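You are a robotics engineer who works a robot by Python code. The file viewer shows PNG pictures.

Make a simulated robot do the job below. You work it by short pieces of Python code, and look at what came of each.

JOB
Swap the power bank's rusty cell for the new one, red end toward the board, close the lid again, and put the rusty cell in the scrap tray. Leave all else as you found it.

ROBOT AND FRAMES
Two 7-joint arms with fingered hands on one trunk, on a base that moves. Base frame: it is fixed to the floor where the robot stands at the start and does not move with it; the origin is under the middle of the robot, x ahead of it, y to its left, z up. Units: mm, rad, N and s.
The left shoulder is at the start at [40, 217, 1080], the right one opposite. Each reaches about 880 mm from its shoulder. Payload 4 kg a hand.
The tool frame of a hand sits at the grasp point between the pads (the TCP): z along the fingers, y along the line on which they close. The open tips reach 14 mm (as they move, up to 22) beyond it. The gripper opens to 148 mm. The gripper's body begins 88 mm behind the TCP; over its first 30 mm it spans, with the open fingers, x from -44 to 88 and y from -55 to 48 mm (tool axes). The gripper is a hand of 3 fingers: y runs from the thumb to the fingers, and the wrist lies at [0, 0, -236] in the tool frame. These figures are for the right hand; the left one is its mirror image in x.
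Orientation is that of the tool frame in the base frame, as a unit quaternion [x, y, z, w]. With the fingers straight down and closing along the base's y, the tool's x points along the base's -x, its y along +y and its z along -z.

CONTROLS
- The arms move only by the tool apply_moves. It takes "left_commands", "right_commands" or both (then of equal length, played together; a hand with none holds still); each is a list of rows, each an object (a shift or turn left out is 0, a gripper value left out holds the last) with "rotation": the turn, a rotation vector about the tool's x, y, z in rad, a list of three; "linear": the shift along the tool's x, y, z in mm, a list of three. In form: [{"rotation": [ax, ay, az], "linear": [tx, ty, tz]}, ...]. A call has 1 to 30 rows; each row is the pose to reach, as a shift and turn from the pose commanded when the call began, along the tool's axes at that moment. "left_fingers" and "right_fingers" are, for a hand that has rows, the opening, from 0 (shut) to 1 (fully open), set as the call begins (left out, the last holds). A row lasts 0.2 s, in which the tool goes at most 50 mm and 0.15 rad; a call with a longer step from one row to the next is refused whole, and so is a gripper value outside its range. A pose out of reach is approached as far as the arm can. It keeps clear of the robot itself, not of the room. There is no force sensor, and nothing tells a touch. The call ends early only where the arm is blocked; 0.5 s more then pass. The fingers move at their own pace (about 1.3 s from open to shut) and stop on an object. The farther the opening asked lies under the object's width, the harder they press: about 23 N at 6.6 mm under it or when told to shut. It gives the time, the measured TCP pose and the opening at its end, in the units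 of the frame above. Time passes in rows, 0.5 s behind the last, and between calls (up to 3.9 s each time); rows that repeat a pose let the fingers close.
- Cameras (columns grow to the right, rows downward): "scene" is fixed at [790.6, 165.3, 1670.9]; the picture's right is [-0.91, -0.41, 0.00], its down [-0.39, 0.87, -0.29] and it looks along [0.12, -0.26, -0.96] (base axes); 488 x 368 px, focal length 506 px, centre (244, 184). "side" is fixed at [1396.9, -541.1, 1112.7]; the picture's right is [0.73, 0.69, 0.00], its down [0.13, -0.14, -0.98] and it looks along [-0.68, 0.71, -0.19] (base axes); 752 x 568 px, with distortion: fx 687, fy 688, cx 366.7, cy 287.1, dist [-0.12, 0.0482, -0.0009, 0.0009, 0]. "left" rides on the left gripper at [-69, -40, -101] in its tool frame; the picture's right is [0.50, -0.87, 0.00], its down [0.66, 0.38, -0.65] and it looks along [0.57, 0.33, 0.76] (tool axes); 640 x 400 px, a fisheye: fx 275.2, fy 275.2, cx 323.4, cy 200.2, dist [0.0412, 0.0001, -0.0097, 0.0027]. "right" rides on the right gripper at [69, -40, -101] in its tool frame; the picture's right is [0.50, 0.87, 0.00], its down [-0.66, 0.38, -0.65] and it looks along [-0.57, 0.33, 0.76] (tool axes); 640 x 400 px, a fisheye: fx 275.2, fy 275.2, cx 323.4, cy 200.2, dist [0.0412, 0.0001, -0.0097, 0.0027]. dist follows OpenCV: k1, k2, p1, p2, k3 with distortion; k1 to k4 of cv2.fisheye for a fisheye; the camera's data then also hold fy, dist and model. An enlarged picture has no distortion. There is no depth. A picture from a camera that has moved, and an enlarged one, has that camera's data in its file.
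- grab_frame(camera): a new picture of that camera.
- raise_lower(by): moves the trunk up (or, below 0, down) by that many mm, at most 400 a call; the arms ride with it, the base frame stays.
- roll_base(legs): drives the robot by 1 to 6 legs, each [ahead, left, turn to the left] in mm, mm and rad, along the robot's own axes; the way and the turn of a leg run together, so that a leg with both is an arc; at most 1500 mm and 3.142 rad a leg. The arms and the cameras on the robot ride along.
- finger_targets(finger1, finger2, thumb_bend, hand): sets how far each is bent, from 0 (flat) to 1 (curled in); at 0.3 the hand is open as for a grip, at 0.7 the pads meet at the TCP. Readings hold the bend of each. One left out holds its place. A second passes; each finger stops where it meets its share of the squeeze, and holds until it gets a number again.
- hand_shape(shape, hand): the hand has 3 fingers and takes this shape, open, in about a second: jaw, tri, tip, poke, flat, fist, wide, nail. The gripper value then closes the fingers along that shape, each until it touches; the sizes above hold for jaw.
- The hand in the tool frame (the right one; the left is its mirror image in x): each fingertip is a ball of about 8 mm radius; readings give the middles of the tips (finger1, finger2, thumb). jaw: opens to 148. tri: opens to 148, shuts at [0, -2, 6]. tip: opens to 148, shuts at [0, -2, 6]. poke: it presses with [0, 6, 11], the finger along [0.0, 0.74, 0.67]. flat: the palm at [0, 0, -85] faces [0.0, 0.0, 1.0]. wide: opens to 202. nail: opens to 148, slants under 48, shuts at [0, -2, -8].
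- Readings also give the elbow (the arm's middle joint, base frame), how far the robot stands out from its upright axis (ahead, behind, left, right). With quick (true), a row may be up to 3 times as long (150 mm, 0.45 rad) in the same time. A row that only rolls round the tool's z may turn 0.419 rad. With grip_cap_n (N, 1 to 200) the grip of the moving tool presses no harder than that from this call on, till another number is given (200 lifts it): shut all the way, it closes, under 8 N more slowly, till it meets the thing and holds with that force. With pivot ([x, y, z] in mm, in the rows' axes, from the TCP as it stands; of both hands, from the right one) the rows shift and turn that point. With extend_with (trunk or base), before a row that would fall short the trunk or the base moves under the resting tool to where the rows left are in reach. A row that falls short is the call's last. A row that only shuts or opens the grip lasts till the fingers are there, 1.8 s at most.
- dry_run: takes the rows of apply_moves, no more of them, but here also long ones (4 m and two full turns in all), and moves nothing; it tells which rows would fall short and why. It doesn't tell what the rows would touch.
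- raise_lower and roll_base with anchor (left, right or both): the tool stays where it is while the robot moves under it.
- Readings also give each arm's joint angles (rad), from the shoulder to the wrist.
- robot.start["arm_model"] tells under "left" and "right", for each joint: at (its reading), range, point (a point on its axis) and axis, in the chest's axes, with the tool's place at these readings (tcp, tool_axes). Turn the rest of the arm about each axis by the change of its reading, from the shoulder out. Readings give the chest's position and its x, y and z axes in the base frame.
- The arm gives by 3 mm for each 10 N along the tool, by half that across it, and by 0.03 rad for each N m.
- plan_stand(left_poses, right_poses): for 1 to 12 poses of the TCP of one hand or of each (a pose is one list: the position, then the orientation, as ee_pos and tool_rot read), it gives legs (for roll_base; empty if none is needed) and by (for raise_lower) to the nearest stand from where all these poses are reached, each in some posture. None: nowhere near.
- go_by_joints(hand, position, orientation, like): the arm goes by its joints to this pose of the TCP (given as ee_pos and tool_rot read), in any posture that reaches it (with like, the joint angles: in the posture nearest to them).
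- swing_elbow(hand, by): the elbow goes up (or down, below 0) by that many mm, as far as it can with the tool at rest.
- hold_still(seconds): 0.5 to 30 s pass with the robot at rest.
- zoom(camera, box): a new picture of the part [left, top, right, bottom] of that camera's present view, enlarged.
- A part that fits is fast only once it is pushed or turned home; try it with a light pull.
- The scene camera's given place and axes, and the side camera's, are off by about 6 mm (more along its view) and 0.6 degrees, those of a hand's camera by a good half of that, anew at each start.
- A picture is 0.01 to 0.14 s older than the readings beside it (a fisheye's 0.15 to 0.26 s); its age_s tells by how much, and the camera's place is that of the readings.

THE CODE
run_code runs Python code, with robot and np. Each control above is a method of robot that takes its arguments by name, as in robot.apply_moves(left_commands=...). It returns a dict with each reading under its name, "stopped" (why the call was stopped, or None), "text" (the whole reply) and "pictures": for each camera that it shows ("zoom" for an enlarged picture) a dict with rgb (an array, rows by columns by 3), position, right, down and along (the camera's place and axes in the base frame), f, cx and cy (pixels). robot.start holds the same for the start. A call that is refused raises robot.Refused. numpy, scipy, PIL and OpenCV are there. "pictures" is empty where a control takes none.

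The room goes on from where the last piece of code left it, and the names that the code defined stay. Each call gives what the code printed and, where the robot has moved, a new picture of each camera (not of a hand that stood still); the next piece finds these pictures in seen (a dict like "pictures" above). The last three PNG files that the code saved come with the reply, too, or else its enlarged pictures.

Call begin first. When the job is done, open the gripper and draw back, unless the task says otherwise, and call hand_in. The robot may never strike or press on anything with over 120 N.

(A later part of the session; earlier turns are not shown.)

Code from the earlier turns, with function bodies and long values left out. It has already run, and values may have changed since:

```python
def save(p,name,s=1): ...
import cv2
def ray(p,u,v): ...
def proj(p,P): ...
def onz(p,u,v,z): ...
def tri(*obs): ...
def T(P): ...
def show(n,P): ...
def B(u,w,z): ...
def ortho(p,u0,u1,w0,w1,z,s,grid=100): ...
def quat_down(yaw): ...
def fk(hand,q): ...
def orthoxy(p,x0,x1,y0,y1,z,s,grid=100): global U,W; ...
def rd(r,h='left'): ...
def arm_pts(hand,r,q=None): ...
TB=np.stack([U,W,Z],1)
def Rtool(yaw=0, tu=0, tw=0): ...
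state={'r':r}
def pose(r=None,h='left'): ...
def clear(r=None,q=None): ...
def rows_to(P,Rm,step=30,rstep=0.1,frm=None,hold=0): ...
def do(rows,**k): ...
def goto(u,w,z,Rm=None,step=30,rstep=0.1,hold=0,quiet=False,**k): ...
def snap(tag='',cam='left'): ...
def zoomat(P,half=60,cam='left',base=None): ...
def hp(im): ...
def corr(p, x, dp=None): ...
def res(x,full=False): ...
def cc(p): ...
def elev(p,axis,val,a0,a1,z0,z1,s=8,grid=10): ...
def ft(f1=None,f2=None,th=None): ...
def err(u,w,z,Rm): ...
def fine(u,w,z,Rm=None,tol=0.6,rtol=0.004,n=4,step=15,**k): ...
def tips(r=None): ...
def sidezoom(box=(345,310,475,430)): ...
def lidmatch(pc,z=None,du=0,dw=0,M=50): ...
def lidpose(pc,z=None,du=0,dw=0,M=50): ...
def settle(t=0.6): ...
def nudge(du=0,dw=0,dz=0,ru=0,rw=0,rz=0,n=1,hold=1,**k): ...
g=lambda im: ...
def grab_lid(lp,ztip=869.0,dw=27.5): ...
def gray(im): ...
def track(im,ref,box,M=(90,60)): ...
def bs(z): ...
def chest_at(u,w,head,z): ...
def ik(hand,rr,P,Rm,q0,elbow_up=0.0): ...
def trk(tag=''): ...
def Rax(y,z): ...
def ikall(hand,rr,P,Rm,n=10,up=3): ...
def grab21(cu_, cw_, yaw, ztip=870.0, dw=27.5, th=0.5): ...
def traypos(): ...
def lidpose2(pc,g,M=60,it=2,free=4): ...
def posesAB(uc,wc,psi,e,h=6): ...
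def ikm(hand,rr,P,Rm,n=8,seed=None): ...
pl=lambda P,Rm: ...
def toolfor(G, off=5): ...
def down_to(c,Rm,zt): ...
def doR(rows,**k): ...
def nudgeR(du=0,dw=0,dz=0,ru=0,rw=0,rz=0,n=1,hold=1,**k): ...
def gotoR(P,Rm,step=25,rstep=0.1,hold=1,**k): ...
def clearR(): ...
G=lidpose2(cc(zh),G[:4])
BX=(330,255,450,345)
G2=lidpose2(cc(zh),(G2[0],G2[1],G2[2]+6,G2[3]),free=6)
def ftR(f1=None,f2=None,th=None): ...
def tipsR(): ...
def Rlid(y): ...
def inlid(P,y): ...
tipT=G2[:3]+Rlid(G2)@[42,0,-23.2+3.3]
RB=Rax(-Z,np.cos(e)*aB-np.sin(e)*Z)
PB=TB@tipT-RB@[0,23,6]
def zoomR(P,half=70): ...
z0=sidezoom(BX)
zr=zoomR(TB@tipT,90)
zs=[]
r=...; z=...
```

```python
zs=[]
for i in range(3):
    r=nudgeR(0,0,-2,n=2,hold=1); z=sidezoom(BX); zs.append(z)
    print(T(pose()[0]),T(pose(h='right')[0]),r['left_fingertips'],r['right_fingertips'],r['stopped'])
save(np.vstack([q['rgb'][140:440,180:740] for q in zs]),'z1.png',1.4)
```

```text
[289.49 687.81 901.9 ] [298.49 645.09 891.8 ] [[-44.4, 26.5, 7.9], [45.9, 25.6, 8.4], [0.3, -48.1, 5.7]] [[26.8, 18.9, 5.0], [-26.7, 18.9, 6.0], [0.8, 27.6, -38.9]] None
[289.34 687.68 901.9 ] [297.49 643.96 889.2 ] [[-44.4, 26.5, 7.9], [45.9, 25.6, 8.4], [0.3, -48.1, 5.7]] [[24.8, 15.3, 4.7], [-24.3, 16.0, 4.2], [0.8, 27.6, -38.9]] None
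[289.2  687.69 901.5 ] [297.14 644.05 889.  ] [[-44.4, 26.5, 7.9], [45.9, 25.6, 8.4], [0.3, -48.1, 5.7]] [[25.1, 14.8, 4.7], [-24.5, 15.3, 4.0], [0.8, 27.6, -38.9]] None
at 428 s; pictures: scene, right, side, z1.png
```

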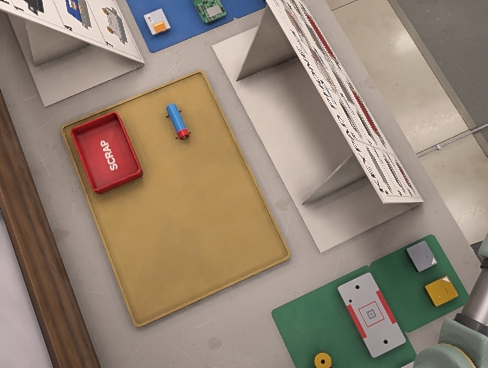

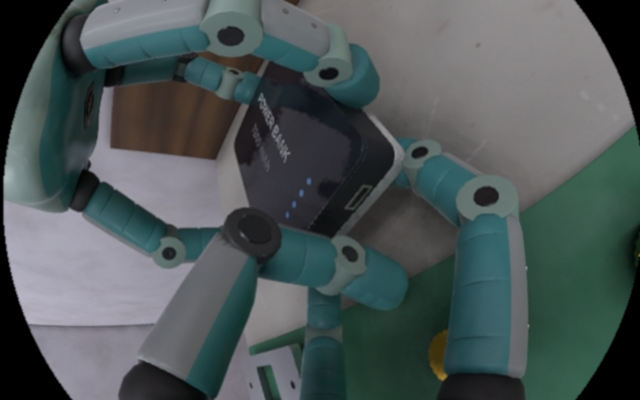

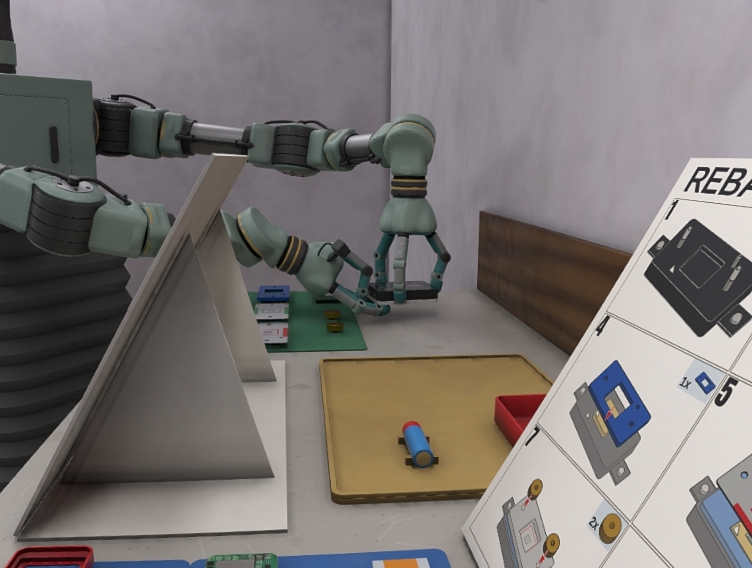

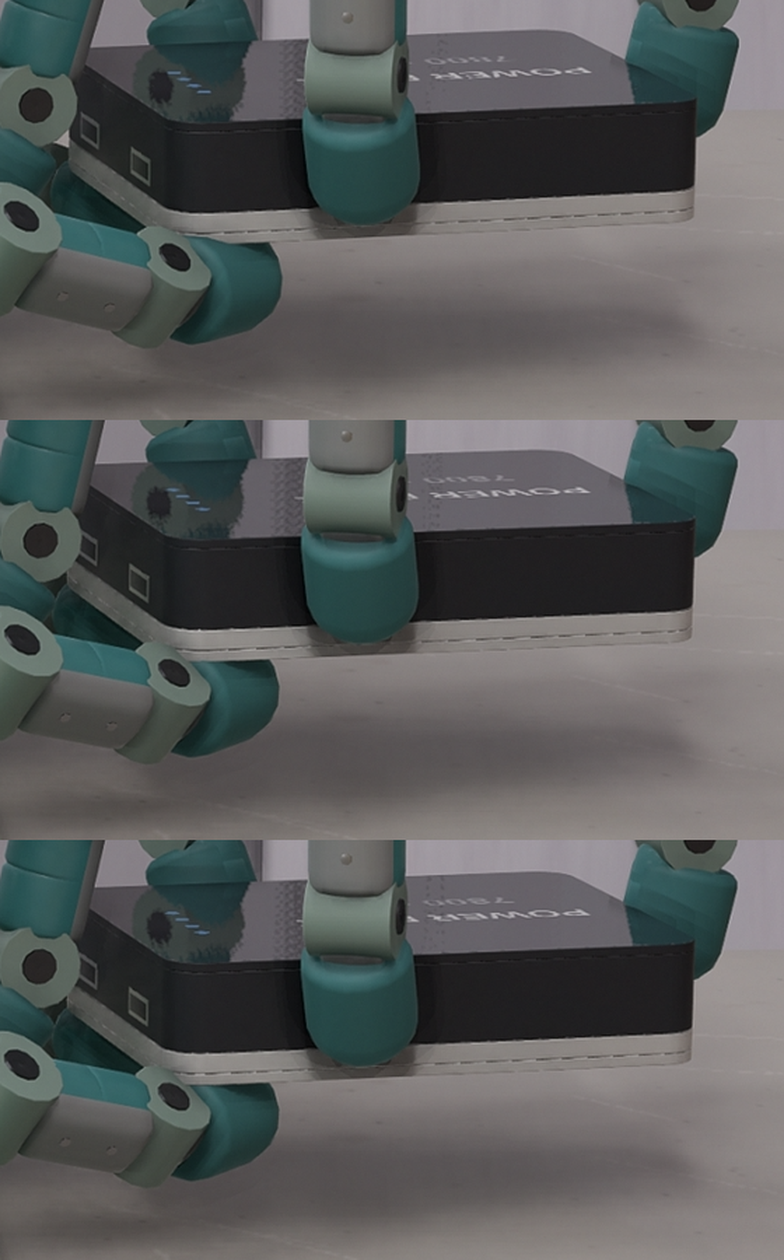

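```python
import inspect
r=ftR(0.4,0.4)
print(state['r'].keys())
print(state['r']['text'])
```

```text
R [0.39, 0.4, 1.0] [[57.3, 31.6, 5.8], [-56.2, 32.3, 5.1], [0.6, 28.4, -38.1]] None
dict_keys(['stopped', 'text', 'time_s', 'left_ee_pos', 'left_tool_rot', 'left_grip_width', 'left_shape', 'left_bend', 'left_fingertips', 'left_joint angles', 'left_elbow', 'right_ee_pos', 'right_tool_rot', 'right_grip_width', 'right_shape', 'right_bend', 'right_fingertips', 'right_joint angles', 'right_elbow', 'trunk travel left (down, up)', 'robot x, y, heading', 'stands out', 'chest position', 'chest axes', 'pictures'])
time_s: 429.5
left_ee_pos: [669.8, 330.0, 900.0]
left_tool_rot: [0.963, -0.271, -0.001, 0.0]
left_grip_width: 71.9
left_shape: fingers
left_bend: [0.46, 0.46, 0.48]
left_fingertips: [[-44.4, 26.5, 7.9], [45.9, 25.6, 8.4], [0.3, -48.1, 5.7]]
left_joint angles: [1.389, 0.635, -1.274, 0.941, -2.456, 2.002, 0.478]
left_elbow: [388.6, 343.2, 1120.9]
right_ee_pos: [646.9, 291.4, 889.5]
right_tool_rot: [0.81, -0.237, 0.149, -0.515]
right_grip_width: 57.2
right_shape: fingers
right_bend: [0.39, 0.4, 1.0]
right_fingertips: [[57.3, 31.6, 5.8], [-56.2, 32.3, 5.1], [0.6, 28.4, -38.1]]
right_joint angles: [1.18, -0.265, -1.613, 1.026, 0.454, -0.639, -1.916]
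right_elbow: [478.0, -152.6, 1040.6]
trunk travel left (down, up): [-341.0, 164.0]
robot x, y, heading: [109.1, -118.2, 0.158]
stands out: [682.0, 276.0, 473.0, 293.0]
chest position: [113.1, -127.2, 1171.7]
chest axes: [[0.9877, 0.1564, -0.0011], [-0.1563, 0.9877, 0.0072], [0.0022, -0.007, 1.0]]
at 430 s; pictures: scene, right, side
```

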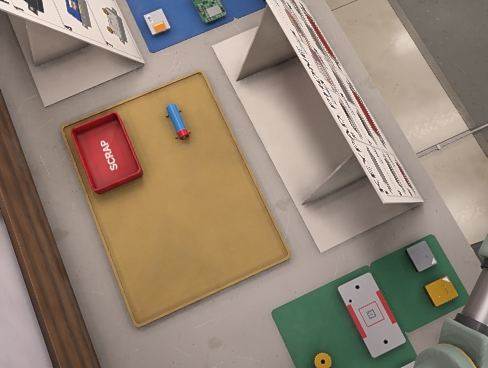

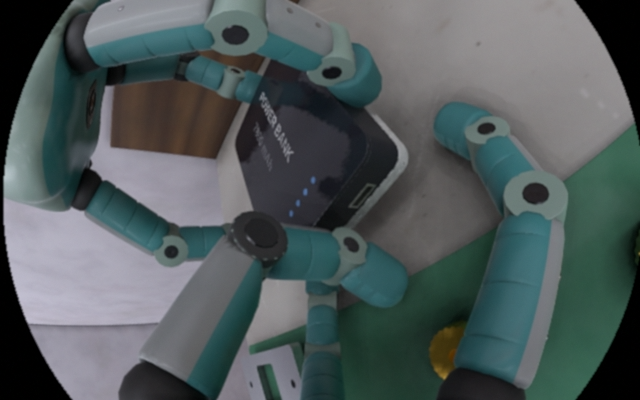

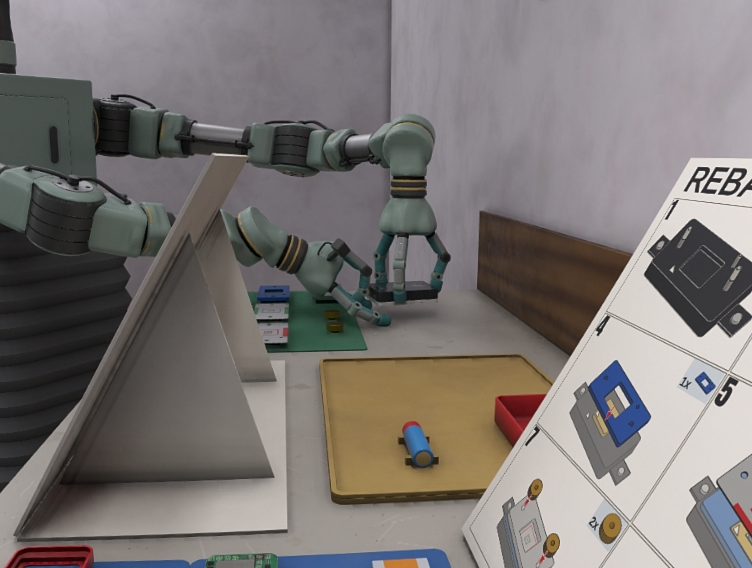

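```python
z=robot.zoom(camera='right',box=[290,110,430,250])['pictures']['zoom']
save(z['rgb'],'a.png') if False else None
from PIL import Image
im=z['rgb'].astype(float); im=(255*(im/255)**0.55).astype(np.uint8)
Image.fromarray(im).save('a.png'); print(im.shape)
z=robot.zoom(camera='side',box=[350,270,450,330])['pictures']['zoom']
im=z['rgb'].astype(float); im=(255*(im/255)**0.6).astype(np.uint8)
Image.fromarray(im).save('b.png')
```

```text
(640, 640, 3)
at 430 s; pictures: a.png, b.png
```

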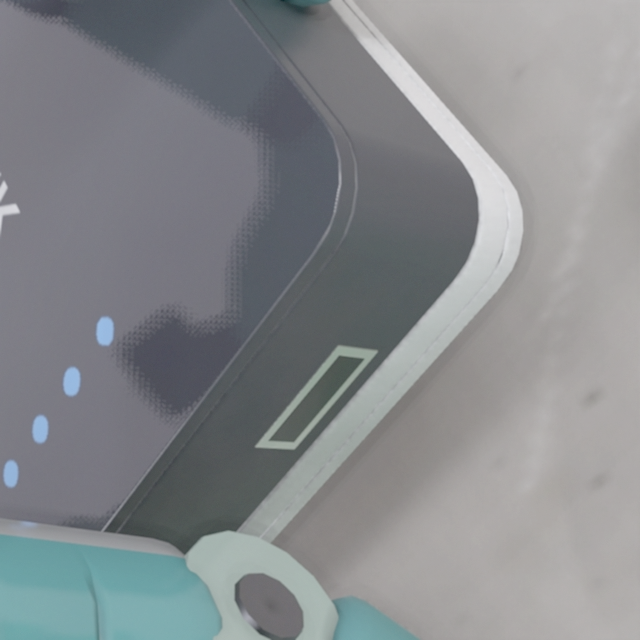

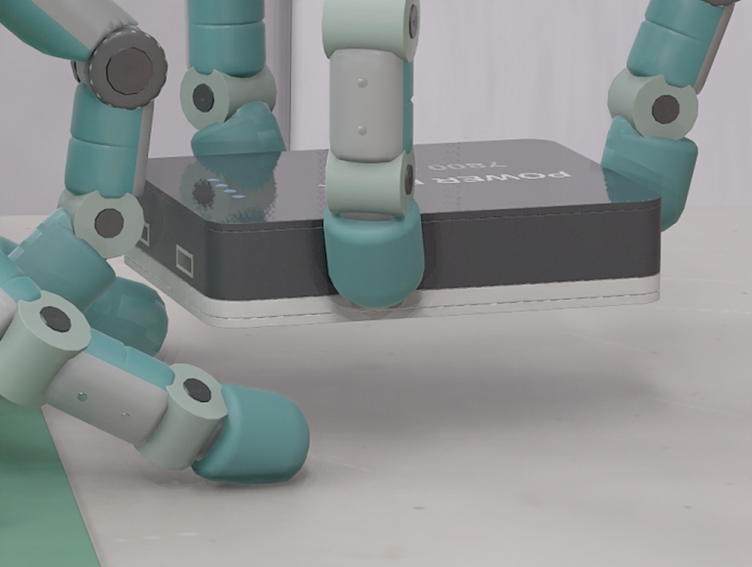

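```python
np.set_printoptions(precision=2,suppress=True,linewidth=150)
print('RB',RB,'PB',PB,T(PB),'G',G,'G2',G2)
settle()
z=zoomat(B(290,680,902),75)
g=lidpose2(cc(z),(290,680,902,np.radians(-81)),free=6)
Image.fromarray(z['rgb']).save('a.png')
print('left tips in lid',inlid(tips(),g))
print('right tips in lid',inlid(tipsR(),g))
print('right R in lid', Rlid(g).T@TB.T@pose(h='right')[1])
```

```text
RB [[ 0.85 -0.22  0.48]
 [-0.53 -0.36  0.77]
 [ 0.   -0.91 -0.42]] PB [647.53 290.15 890.37] [297.22 644.32 890.37] G [291.31 679.55 871.39  -1.4    0.     0.  ] G2 [291.48 681.03 888.02  -1.41   0.03   0.01]
lid [290.31 680.68 900.21] yaw deg -80.71 tilt [0.01 0.01] 5 0.02
left tips in lid [[ 18.28 -45.13  -8.01]
 [ 16.79  45.16  -8.45]
 [-56.64  -0.92  -6.75]]
right tips in lid [[ 46.13  57.72 -40.61]
 [ 44.81 -56.37 -40.35]
 [ 84.37   0.38 -15.63]]
right R in lid [[ 0.01  0.44 -0.9 ]
 [ 1.   -0.    0.01]
 [ 0.   -0.9  -0.44]]
at 430 s; pictures: scene, side, a.png
```

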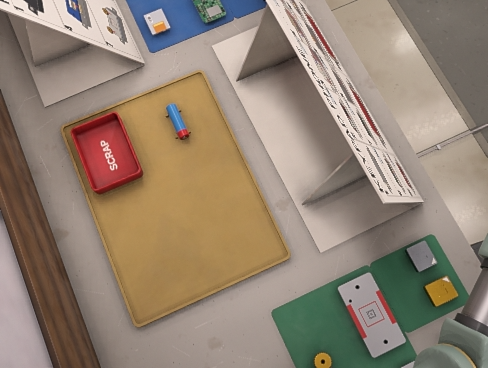

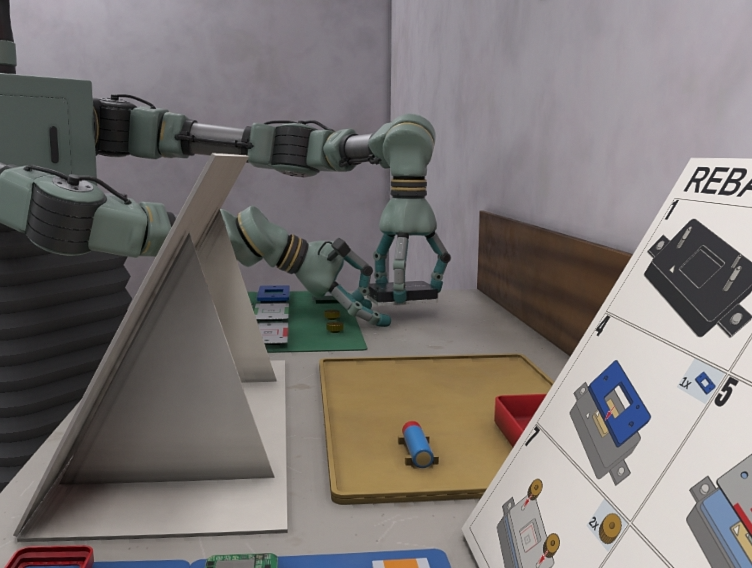

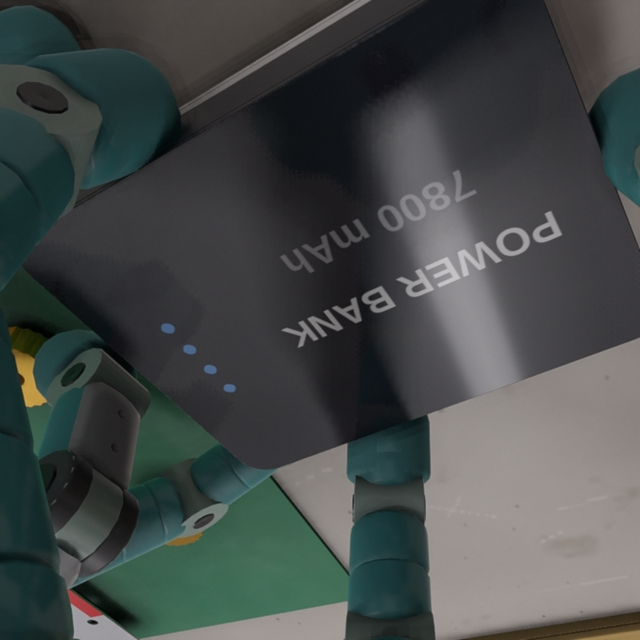

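```python
nudge(dz=-16,n=4,hold=2); settle()
xl=Rlid(g)[:,0]
nudgeR(*(-4*xl[:2]),0,n=1,hold=2); settle()
z=zoomat(B(290,680,884),75)
g=lidpose2(cc(z),(290,680,884,np.radians(-81)),free=6)
print('left tips in lid',inlid(tips(),g))
print('right tips in lid',inlid(tipsR(),g))
def gam(a,k=0.6): return (255*(a/255.)**k).astype(np.uint8)
BX=(350,275,450,335)
zs=sidezoom(BX); Image.fromarray(gam(zs['rgb'])).save('b.png')
zr=robot.zoom(camera='right',box=[250,60,510,320])['pictures']['zoom']; Image.fromarray(gam(zr['rgb'])).save('a.png')
for j in robot.start['arm_model']['right']['joints'] if 'joints' in robot.start['arm_model']['right'] else [robot.start['arm_model']['right']]: print(j)
```

```text
lid [291.99 680.1  884.68] yaw deg -80.68 tilt [0.01 0.  ] 5 0.02
left tips in lid [[ 17.35 -45.1   -8.28]
 [ 15.91  45.2   -8.77]
 [-57.54  -0.85  -6.99]]
right tips in lid [[ 40.45  51.42 -25.68]
 [ 40.31 -59.18 -26.11]
 [ 81.6   -2.68  -1.68]]
{'at': [1.96576, 0.78034, -1.31929, 1.99666, -2.0347, 2.43857, 1.96803], 'range': [[-1.15192, 2.96706], [-0.40143, 2.56563], [-2.56563, 2.56563], [0.03491, 2.51327], [-2.86234, 2.86234], [-2.86234, 2.86234], [-3.00197, 3.00197]], 'point': [[15.3, -164.9, -3.9], [15.3, -235.1, -5.1], [86.5, -312.7, 25.2], [268.3, -473.3, 111.3], [310.9, -403.2, 156.9], [349.9, -231.0, 224.1], [352.7, -229.6, 169.1]], 'axis': [[0.0004, -0.9999, -0.0172], [0.4059, 0.0159, -0.9138], [0.6498, -0.7081, 0.2763], [-0.553, -0.191, 0.811], [0.2064, 0.9116, 0.3555], [-0.3076, 0.8119, -0.4962], [0.0504, 0.0249, -0.9984]], 'slides': [False, False, False, False, False, False, False], 'tcp': [361.8, -225.1, -11.3], 'tool_axes': [[-0.9987, 0.0034, -0.0503], [0.0021, 0.9997, 0.025], [0.0504, 0.0249, -0.9984]]}
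at 434 s; pictures: scene, left, side, b.png, a.png
```

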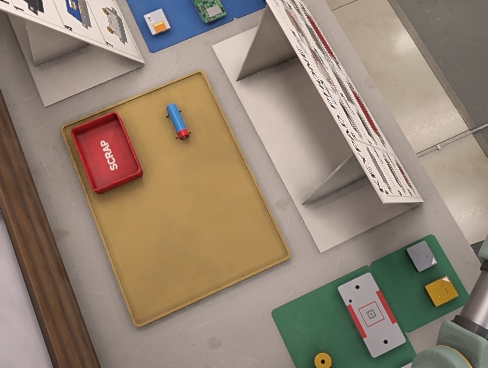

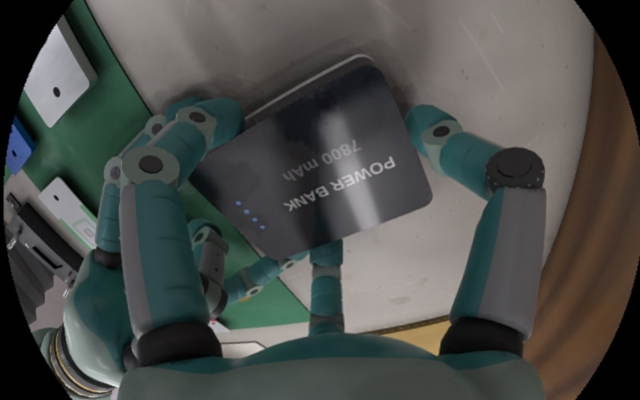

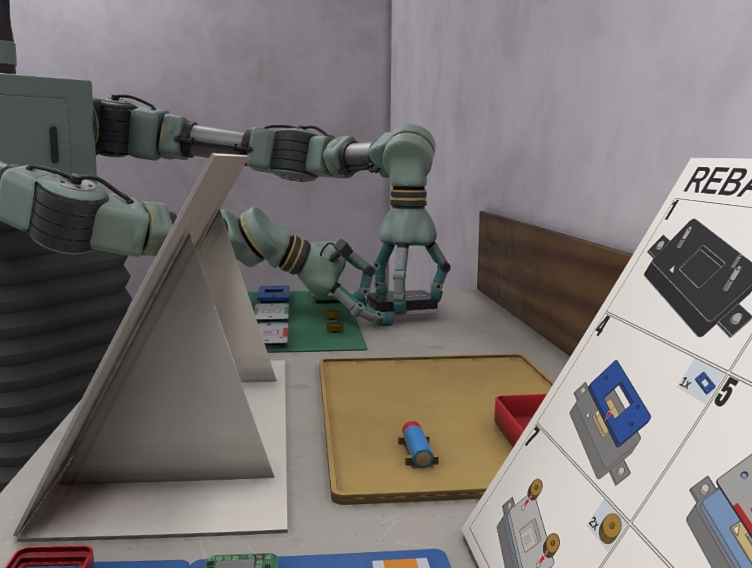

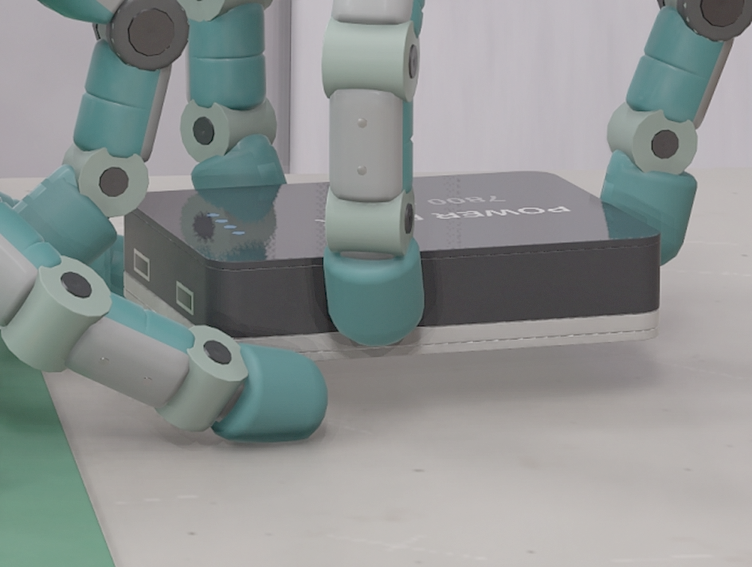

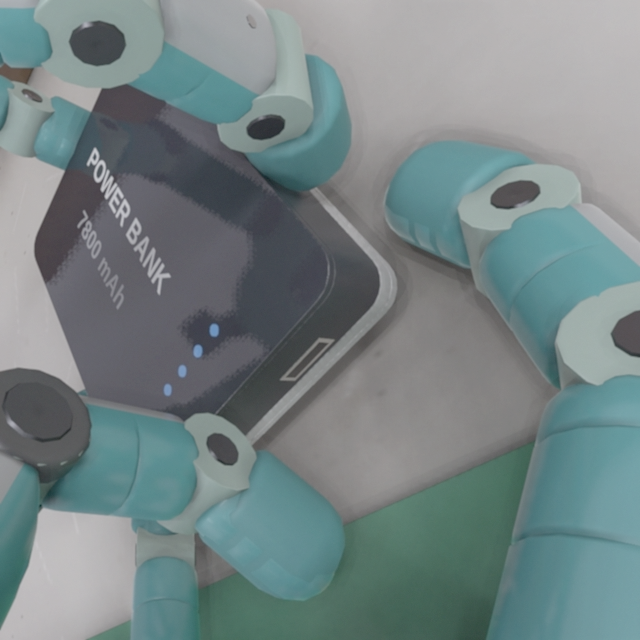

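```python
print(state['r']['right_bend'],state['r']['right_fingertips'])
yl=Rlid(g)[:,1]
nudgeR(*(3*yl[:2]),1.0,n=1,hold=2); settle()
def look(g0,tag=''):
    z=zoomat(B(*g0[:3]),75); g=lidpose2(cc(z),g0,free=6)
    print(' L',inlid(tips(),g).round(1).tolist()); print(' R',inlid(tipsR(),g).round(1).tolist())
    r=state['r']; print(' TCP L',T(r['left_ee_pos']),'R',T(r['right_ee_pos']),r['left_bend'],r['right_bend'])
    return g
g=look(g)
ftR(0.44,0.44); settle(0.5); g=look(g)
ftR(0.65,0.65); settle(1.0); g=look(g)
zs=sidezoom(BX); Image.fromarray(gam(zs['rgb'])).save('b.png')
zr=robot.zoom(camera='right',box=[310,70,470,230])['pictures']['zoom']; Image.fromarray(gam(zr['rgb'])).save('a.png')
```

```text
[0.41, 0.39, 1.0] [[53.5, 30.2, 6.4], [-57.1, 31.4, 5.5], [-0.1, 27.1, -41.7]]
lid [291.92 679.76 884.79] yaw deg -80.68 tilt [0.01 0.  ] 5 0.02
 L [[17.4, -45.1, -8.3], [15.9, 45.2, -8.8], [-57.5, -0.9, -7.0]]
 R [[41.7, 55.3, -27.2], [39.3, -53.2, -26.6], [80.6, -0.5, -0.0]]
 TCP L [289.51 689.01 884.2 ] R [297.26 648.93 890.6 ] [0.46, 0.46, 0.48] [0.39, 0.4, 1.0]
R [0.46, 0.43, 1.0] [[45.2, 24.8, 6.2], [-50.4, 29.3, 7.8], [0.3, 28.3, -38.9]] None
lid [292.26 679.9  884.58] yaw deg -80.41 tilt [0.01 0.  ] 5 0.03
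 L [[16.9, -45.4, -8.2], [15.9, 44.9, -8.8], [-57.8, -0.8, -7.1]]
 R [[37.5, 46.1, -20.3], [36.8, -48.3, -21.5], [78.5, -0.1, -4.4]]
 TCP L [289.6  689.36 884.  ] R [298.55 649.13 889.  ] [0.46, 0.45, 0.48] [0.46, 0.44, 1.0]
R [0.47, 0.45, 1.0] [[44.4, 23.0, 7.7], [-47.0, 28.6, 7.7], [-0.3, 29.0, -38.3]] None
lid [292.06 681.57 885.8 ] yaw deg -79.95 tilt [0.01 0.01] 5 0.02
 L [[17.7, -45.8, -9.5], [17.4, 44.5, -9.2], [-56.6, -0.6, -8.1]]
 R [[36.4, 45.0, -19.3], [36.7, -46.4, -25.2], [78.8, -0.6, -3.6]]
 TCP L [289.28 689.88 884.3 ] R [298.19 650.01 889.7 ] [0.46, 0.45, 0.48] [0.47, 0.45, 1.0]
at 439 s; pictures: scene, right, side, b.png, a.png
```

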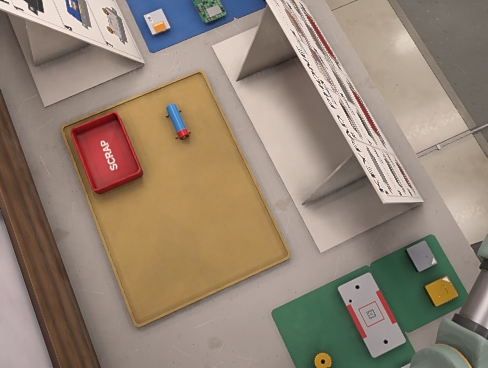

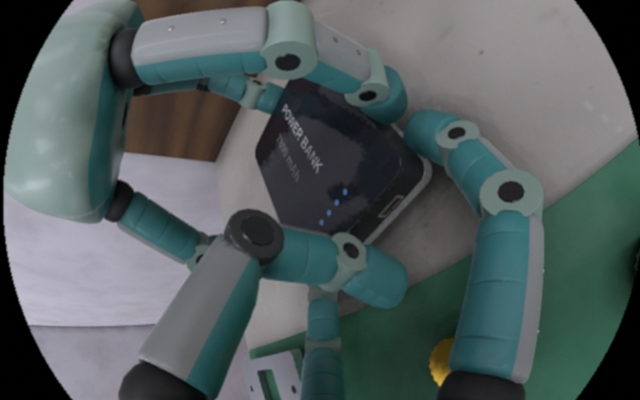

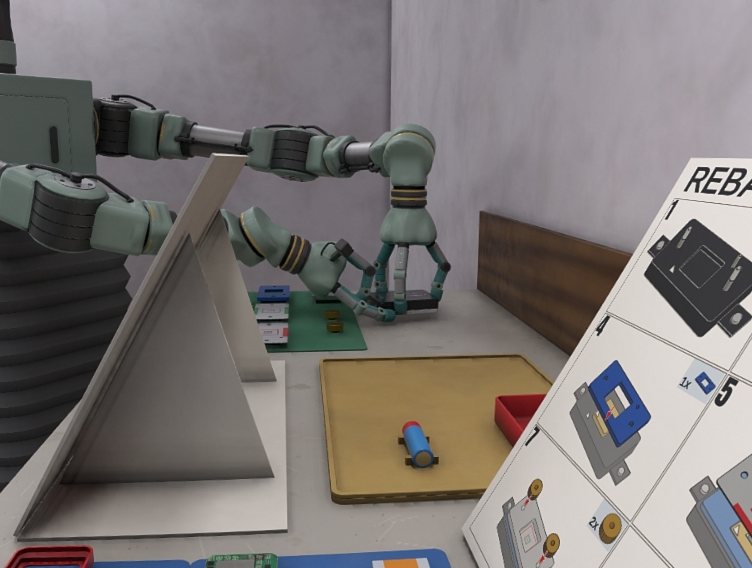

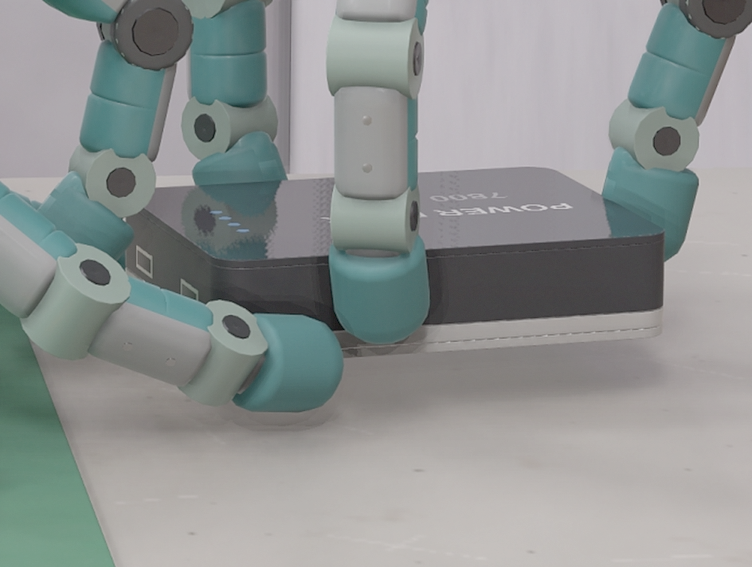

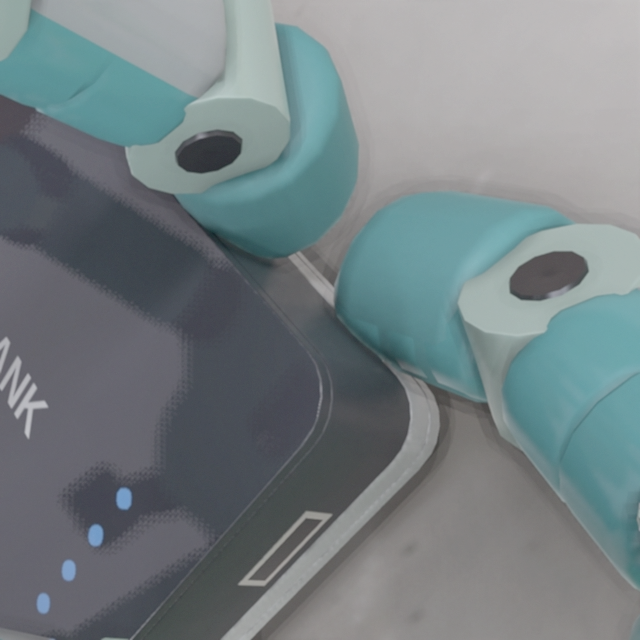

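```python
ftR(0.41,0.41); settle(0.5)
nudgeR(*(1.5*xl[:2]),5.0,n=1,hold=2); settle()
ftR(0.65,0.65); settle(1.0); g=look(g)
zs=sidezoom(BX); Image.fromarray(gam(zs['rgb'])).save('b.png')
zr=robot.zoom(camera='right',box=[310,70,470,230])['pictures']['zoom']; Image.fromarray(gam(zr['rgb'])).save('a.png')
```

```text
R [0.42, 0.41, 1.0] [[52.0, 28.9, 6.7], [-52.8, 30.1, 6.3], [0.1, 27.2, -43.3]] None
R [0.47, 0.45, 1.0] [[44.2, 24.9, 8.8], [-46.6, 25.1, 9.0], [0.1, 28.6, -39.5]] None
lid [290.78 680.96 885.73] yaw deg -80.18 tilt [0.01 0.01] 5 0.02
 L [[18.5, -44.4, -7.8], [17.7, 45.9, -8.2], [-56.1, 0.4, -6.7]]
 R [[37.3, 45.7, -17.3], [35.2, -45.1, -17.7], [81.3, 0.6, 0.8]]
 TCP L [289.43 688.95 885.6 ] R [298.01 648.39 894.1 ] [0.46, 0.45, 0.48] [0.47, 0.45, 1.0]
at 445 s; pictures: scene, right, side, b.png, a.png
```

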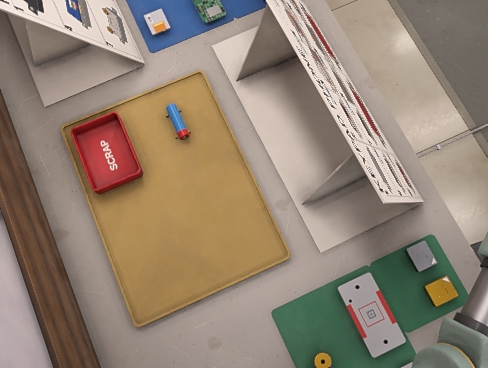

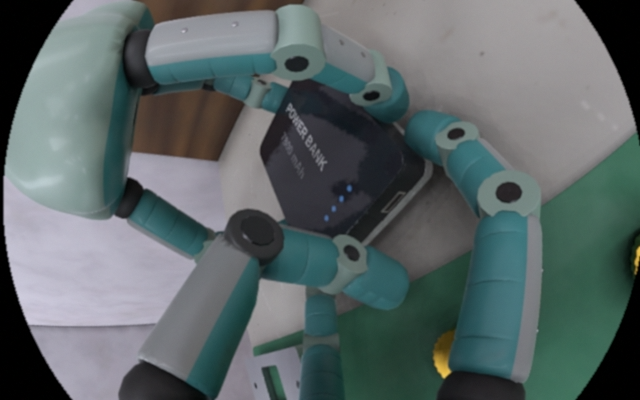

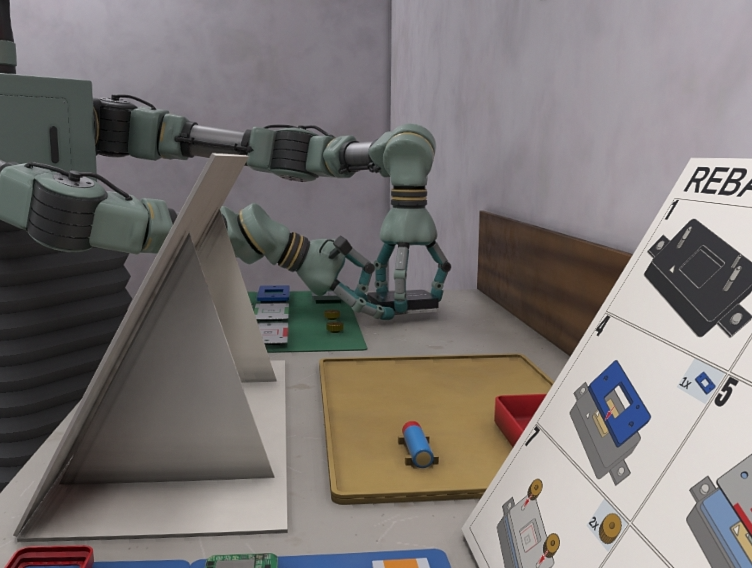

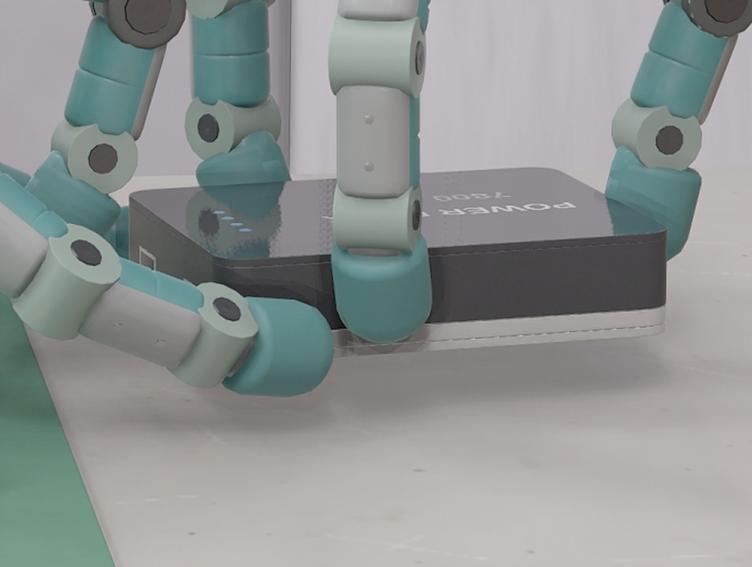

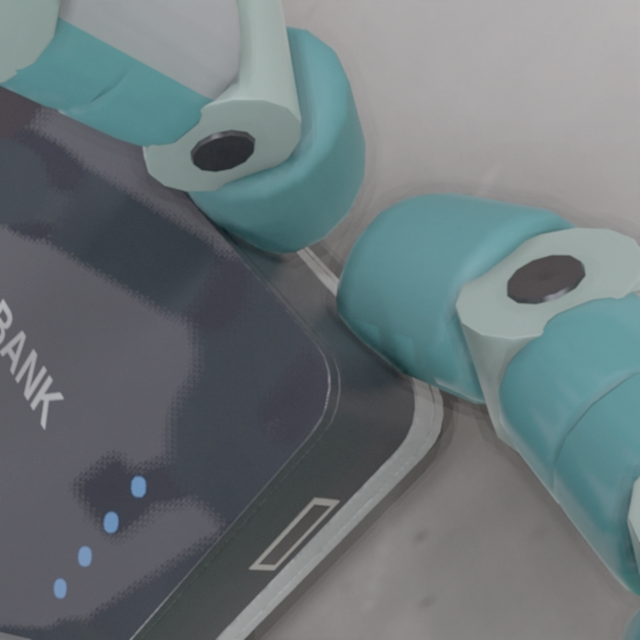

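```python
def gray(a): return cv2.cvtColor(a,cv2.COLOR_RGB2GRAY).astype(np.float32)
def trk(im0,im1,x,y,a=22,b=22,M=70):
    g0,g1=gray(im0),gray(im1); t=g0[y-b:y+b+1,x-a:x+a+1]
    x0,y0=max(0,x-a-M),max(0,y-b-M)
    m=cv2.matchTemplate(g1[y0:y+b+M+1,x0:x+a+M+1],t,cv2.TM_CCOEFF_NORMED); _,mx,_,(X,Y)=cv2.minMaxLoc(m)
    return round((X+x0+a-x)*0.22,1),round(-(Y+y0+b-y)*0.22,1),round(mx,2)
z0=zs['rgb']; seq=[z0]; cum=0
PTS=dict(Lk=(380,215,40,25),lidtop=(650,232,25,14),lidU=(230,258,30,10),base=(650,328,25,10),Rj=(228,307,22,22),Rp=(87,250,22,22))
def step(dz):
    global cum
    nudge(dz=dz,n=1,hold=1); cum+=dz
    zs=sidezoom(BX); seq.append(zs['rgb']); r=state['r']
    print(cum,{k:trk(z0,zs['rgb'],*v) for k,v in PTS.items()})
    print('   Lz',r['left_ee_pos'][2],'Rz',r['right_ee_pos'][2],r['left_bend'],r['right_bend'],r['right_fingertips'][:2])
for i in range(4): step(2.5)
Image.fromarray(gam(seq[2])).save('a.png'); Image.fromarray(gam(seq[-1])).save('b.png')
```

```text
2.5 {'Lk': (0.4, 1.5, 0.99), 'lidtop': (0.4, 1.5, 0.97), 'lidU': (0.2, 1.1, 0.92), 'base': (0.7, 1.5, 0.8), 'Rj': (0.4, 0.9, 0.99), 'Rp': (0.2, 0.7, 0.99)}
   Lz 887.4 Rz 895.1 [0.46, 0.45, 0.48] [0.47, 0.45, 1.0] [[44.2, 23.0, 9.0], [-46.9, 24.6, 8.9]]
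5.0 {'Lk': (0.4, 2.9, 0.99), 'lidtop': (0.7, 3.1, 0.97), 'lidU': (0.2, 2.2, 0.91), 'base': (0.7, 3.1, 0.78), 'Rj': (0.7, 1.5, 0.99), 'Rp': (0.4, 1.3, 0.99)}
   Lz 887.0 Rz 895.5 [0.46, 0.45, 0.48] [0.47, 0.45, 1.0] [[44.2, 23.0, 9.0], [-46.9, 24.4, 8.3]]
7.5 {'Lk': (0.0, 4.8, 1.0), 'lidtop': (0.2, 5.3, 0.97), 'lidU': (-0.2, 3.7, 0.92), 'base': (0.4, 5.3, 0.85), 'Rj': (0.4, 2.9, 0.98), 'Rp': (0.2, 2.2, 0.99)}
   Lz 889.3 Rz 894.8 [0.46, 0.46, 0.48] [0.47, 0.46, 1.0] [[43.9, 21.6, 8.3], [-46.9, 24.4, 8.3]]
10.0 {'Lk': (0.2, 7.0, 0.99), 'lidtop': (0.4, 7.7, 0.97), 'lidU': (0.0, 5.7, 0.9), 'base': (0.9, 7.7, 0.66), 'Rj': (0.9, 4.0, 0.99), 'Rp': (0.7, 3.1, 1.0)}
   Lz 892.3 Rz 895.8 [0.46, 0.46, 0.48] [0.47, 0.46, 1.0] [[43.9, 21.6, 8.3], [-46.8, 23.6, 9.4]]
at 448 s; pictures: scene, left, side, a.png, b.png
```

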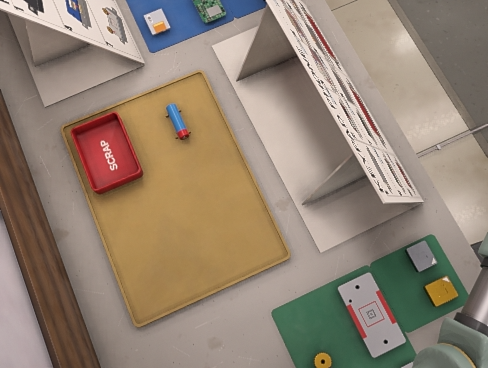

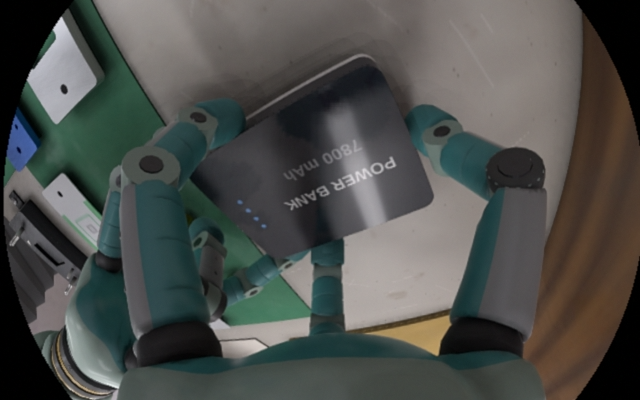

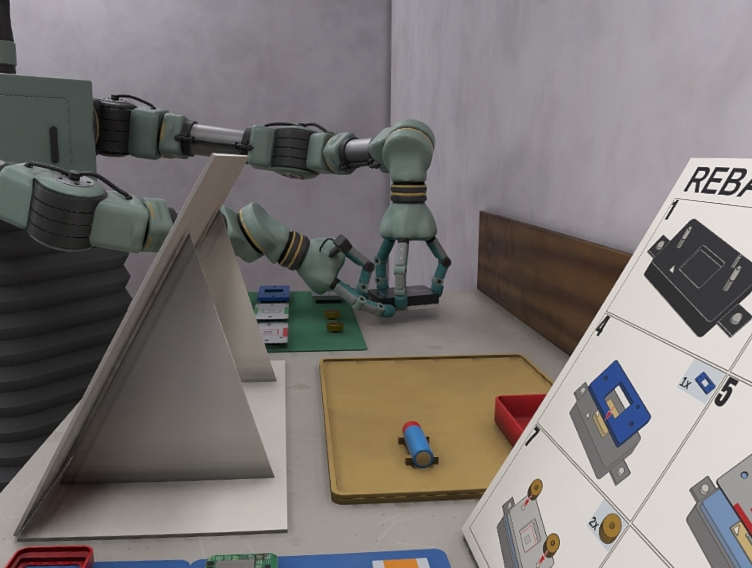

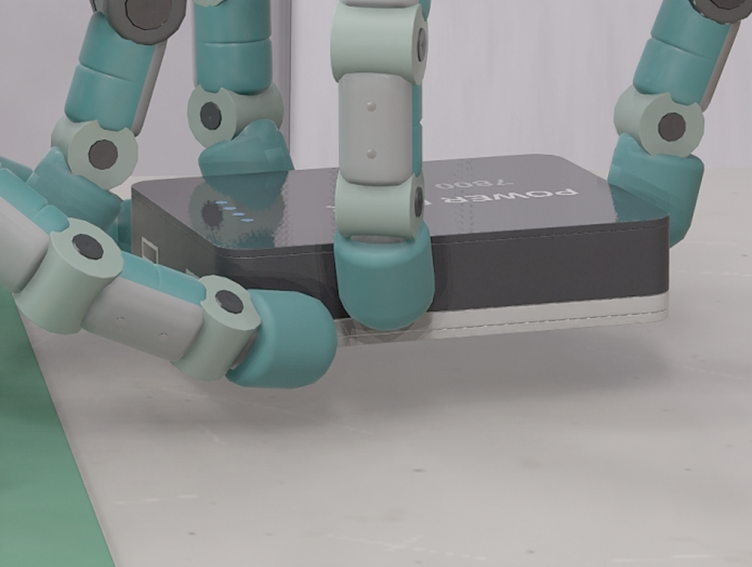

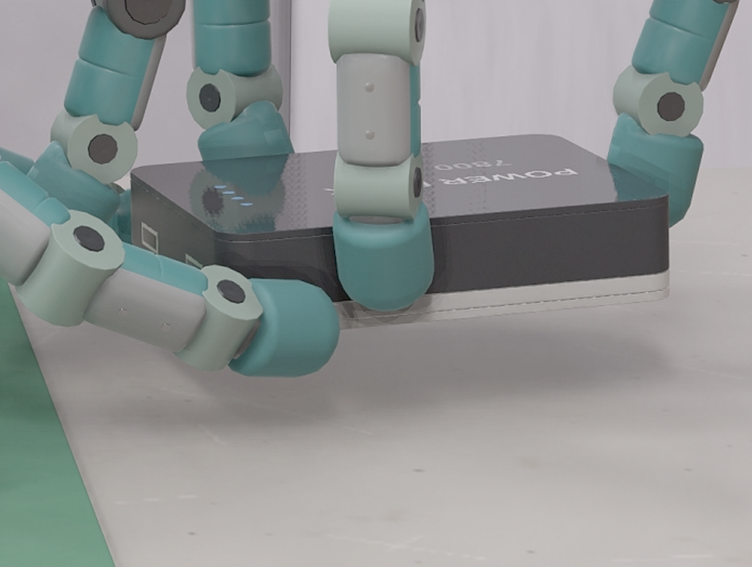

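```python
ftR(0.7,0.7); settle(0.5)
step(0.01)
for i in range(2): step(2.5)
Image.fromarray(gam(seq[-3])).save('a.png'); Image.fromarray(gam(seq[-1])).save('b.png')
zr=robot.zoom(camera='right',box=[350,80,460,190])['pictures']['zoom']; Image.fromarray(gam(zr['rgb'])).save('c.png')
```

```text
R [0.48, 0.47, 1.0] [[42.4, 19.2, 8.1], [-46.6, 19.9, 9.4], [-0.2, 29.2, -39.2]] None
10.01 {'Lk': (0.7, 8.8, 0.98), 'lidtop': (1.1, 11.2, 0.95), 'lidU': (0.7, 7.0, 0.83), 'base': (1.8, 11.2, 0.65), 'Rj': (2.0, 4.8, 0.97), 'Rp': (1.3, 2.9, 0.99)}
   Lz 893.8 Rz 894.7 [0.47, 0.46, 0.45] [0.48, 0.47, 1.0] [[44.2, 19.5, 8.5], [-46.6, 19.9, 9.4]]
12.51 {'Lk': (0.2, 10.6, 0.98), 'lidtop': (0.9, 11.0, 0.97), 'lidU': (0.4, 9.5, 0.91), 'base': (1.1, 10.8, 0.65), 'Rj': (1.5, 6.2, 0.96), 'Rp': (0.9, 4.0, 0.98)}
   Lz 894.7 Rz 895.4 [0.47, 0.46, 0.48] [0.49, 0.47, 1.0] [[42.6, 17.2, 7.9], [-46.6, 19.9, 9.4]]
15.01 {'Lk': (1.5, 4.2, 0.73), 'lidtop': (-2.0, 15.4, 0.9), 'lidU': (-11.2, -10.3, 0.63), 'base': (-1.5, -13.4, 0.52), 'Rj': (1.3, 6.4, 0.8), 'Rp': (2.9, 2.0, 0.98)}
   Lz 901.8 Rz 893.7 [0.46, 0.46, 0.5] [0.56, 0.55, 1.0] [[28.9, 16.9, 7.2], [-30.0, 18.6, 7.3]]
at 453 s; pictures: scene, right, left, side, a.png, b.png, c.png
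```

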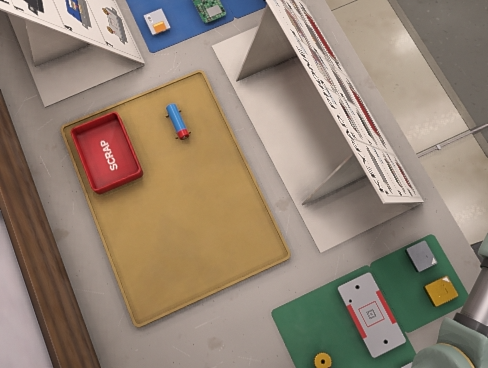

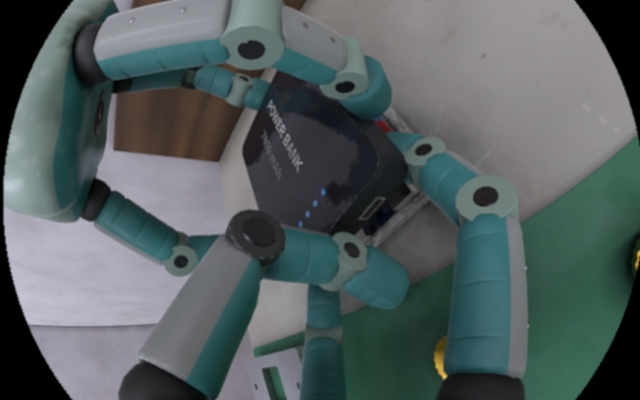

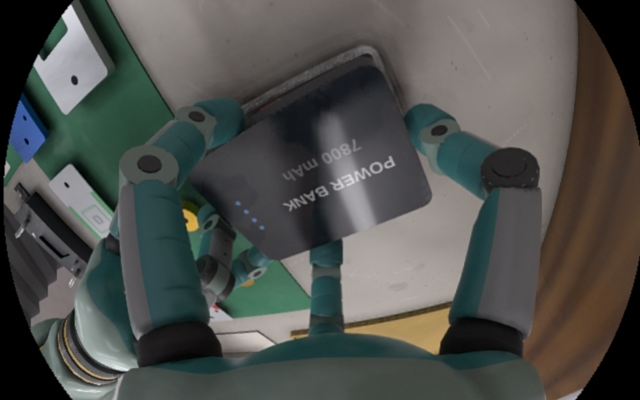

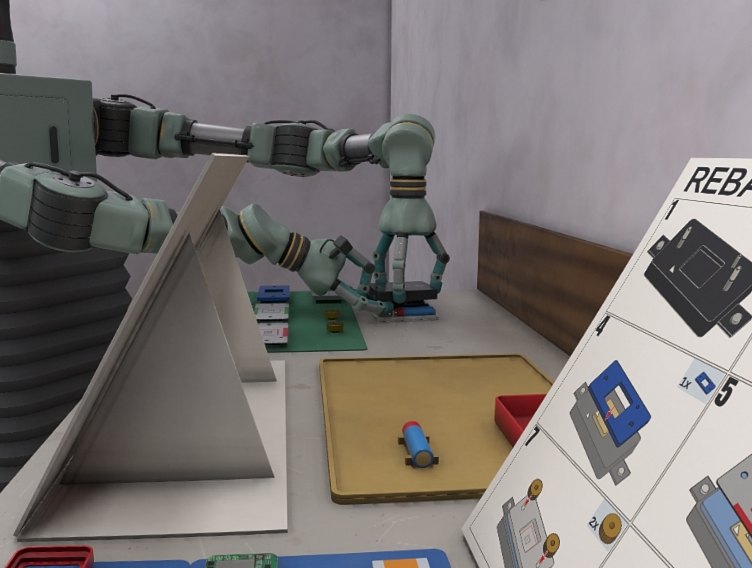

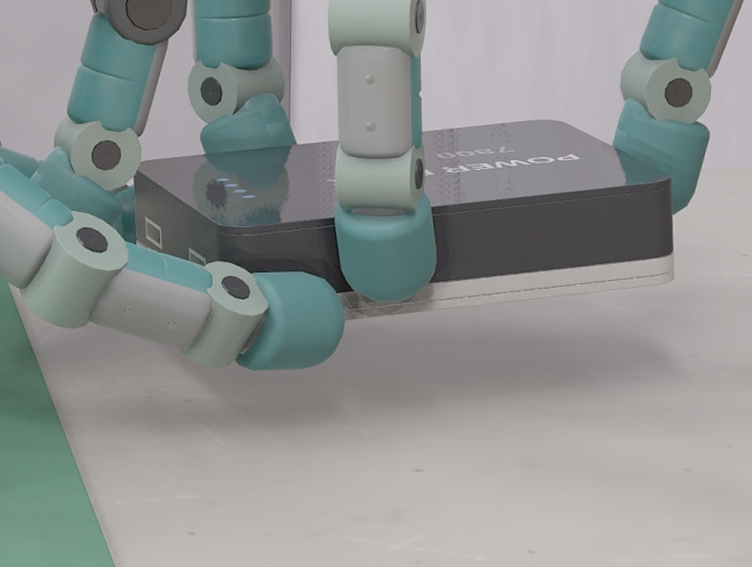

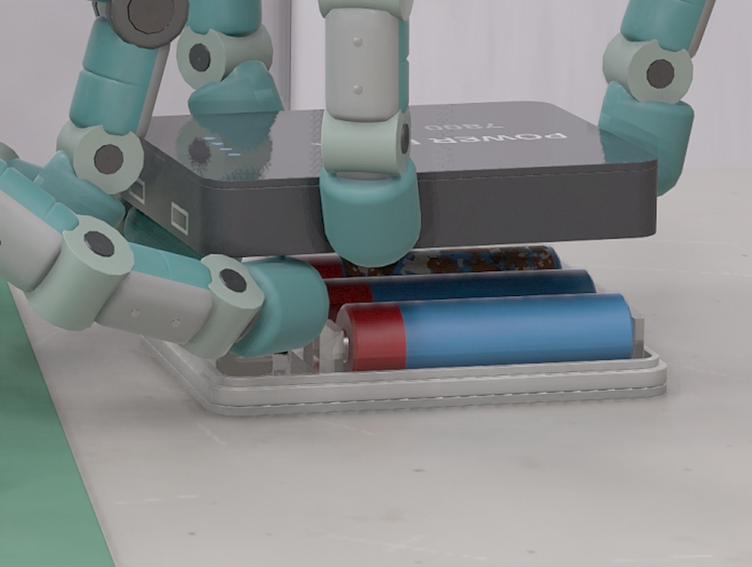

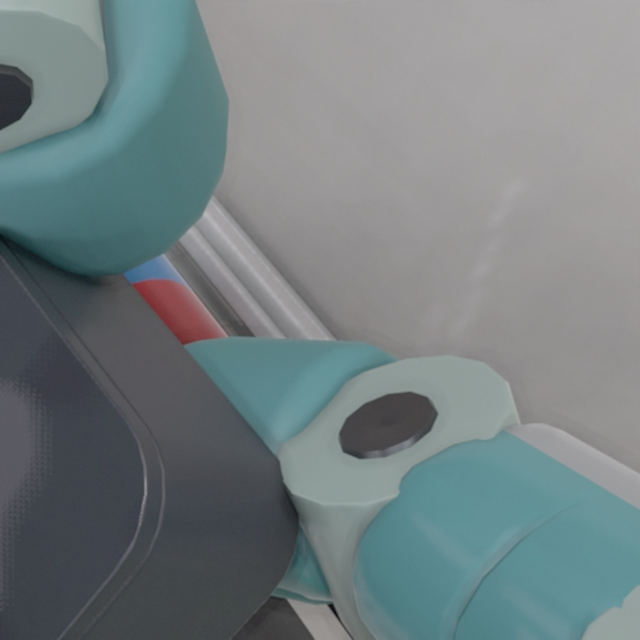

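```python
ftR(0.55,0.55)
nudge(dw=8,dz=25,n=4,hold=1)
nudgeR(dz=12,n=2,hold=1)
nudgeR(*(45*xl[:2]),12,n=3,hold=1); settle()
rd(state['r'],None); print(clearR())
zs=sidezoom((350,260,460,335)); Image.fromarray(gam(zs['rgb'])).save('b.png')
zr=robot.zoom(camera='right',box=[200,40,440,280])['pictures']['zoom']; Image.fromarray(gam(zr['rgb'])).save('a.png')
```

```text
R [0.55, 0.55, 1.0] [[31.1, 19.2, 5.9], [-30.9, 19.1, 6.1], [-0.2, 29.2, -39.2]] None
t 461.9 stopped None | robot [109.1, -118.2, 0.158] uw [159.92 -17.35] trunk [-341.0, 164.0]
left tcp uwz [289.2  696.97 924.2 ] y [0.167, -0.986, 0.003] z [-0.003, -0.004, -1.0] grip 71.7 elbow [  74.21  513.67 1141.8 ] q [1.45, 0.621, -1.307, 0.883, -2.443, 2.035, 0.424]
right tcp uwz [307.08 603.76 918.9 ] y [0.061, -0.423, -0.904] z [-0.137, 0.893, -0.428] grip 40.5 elbow [ 507.26  180.03 1042.9 ] q [1.203, -0.129, -1.58, 1.34, 0.497, -0.85, -1.829]
[201, 159, 211]
at 462 s; pictures: scene, right, left, side, b.png, a.png
```

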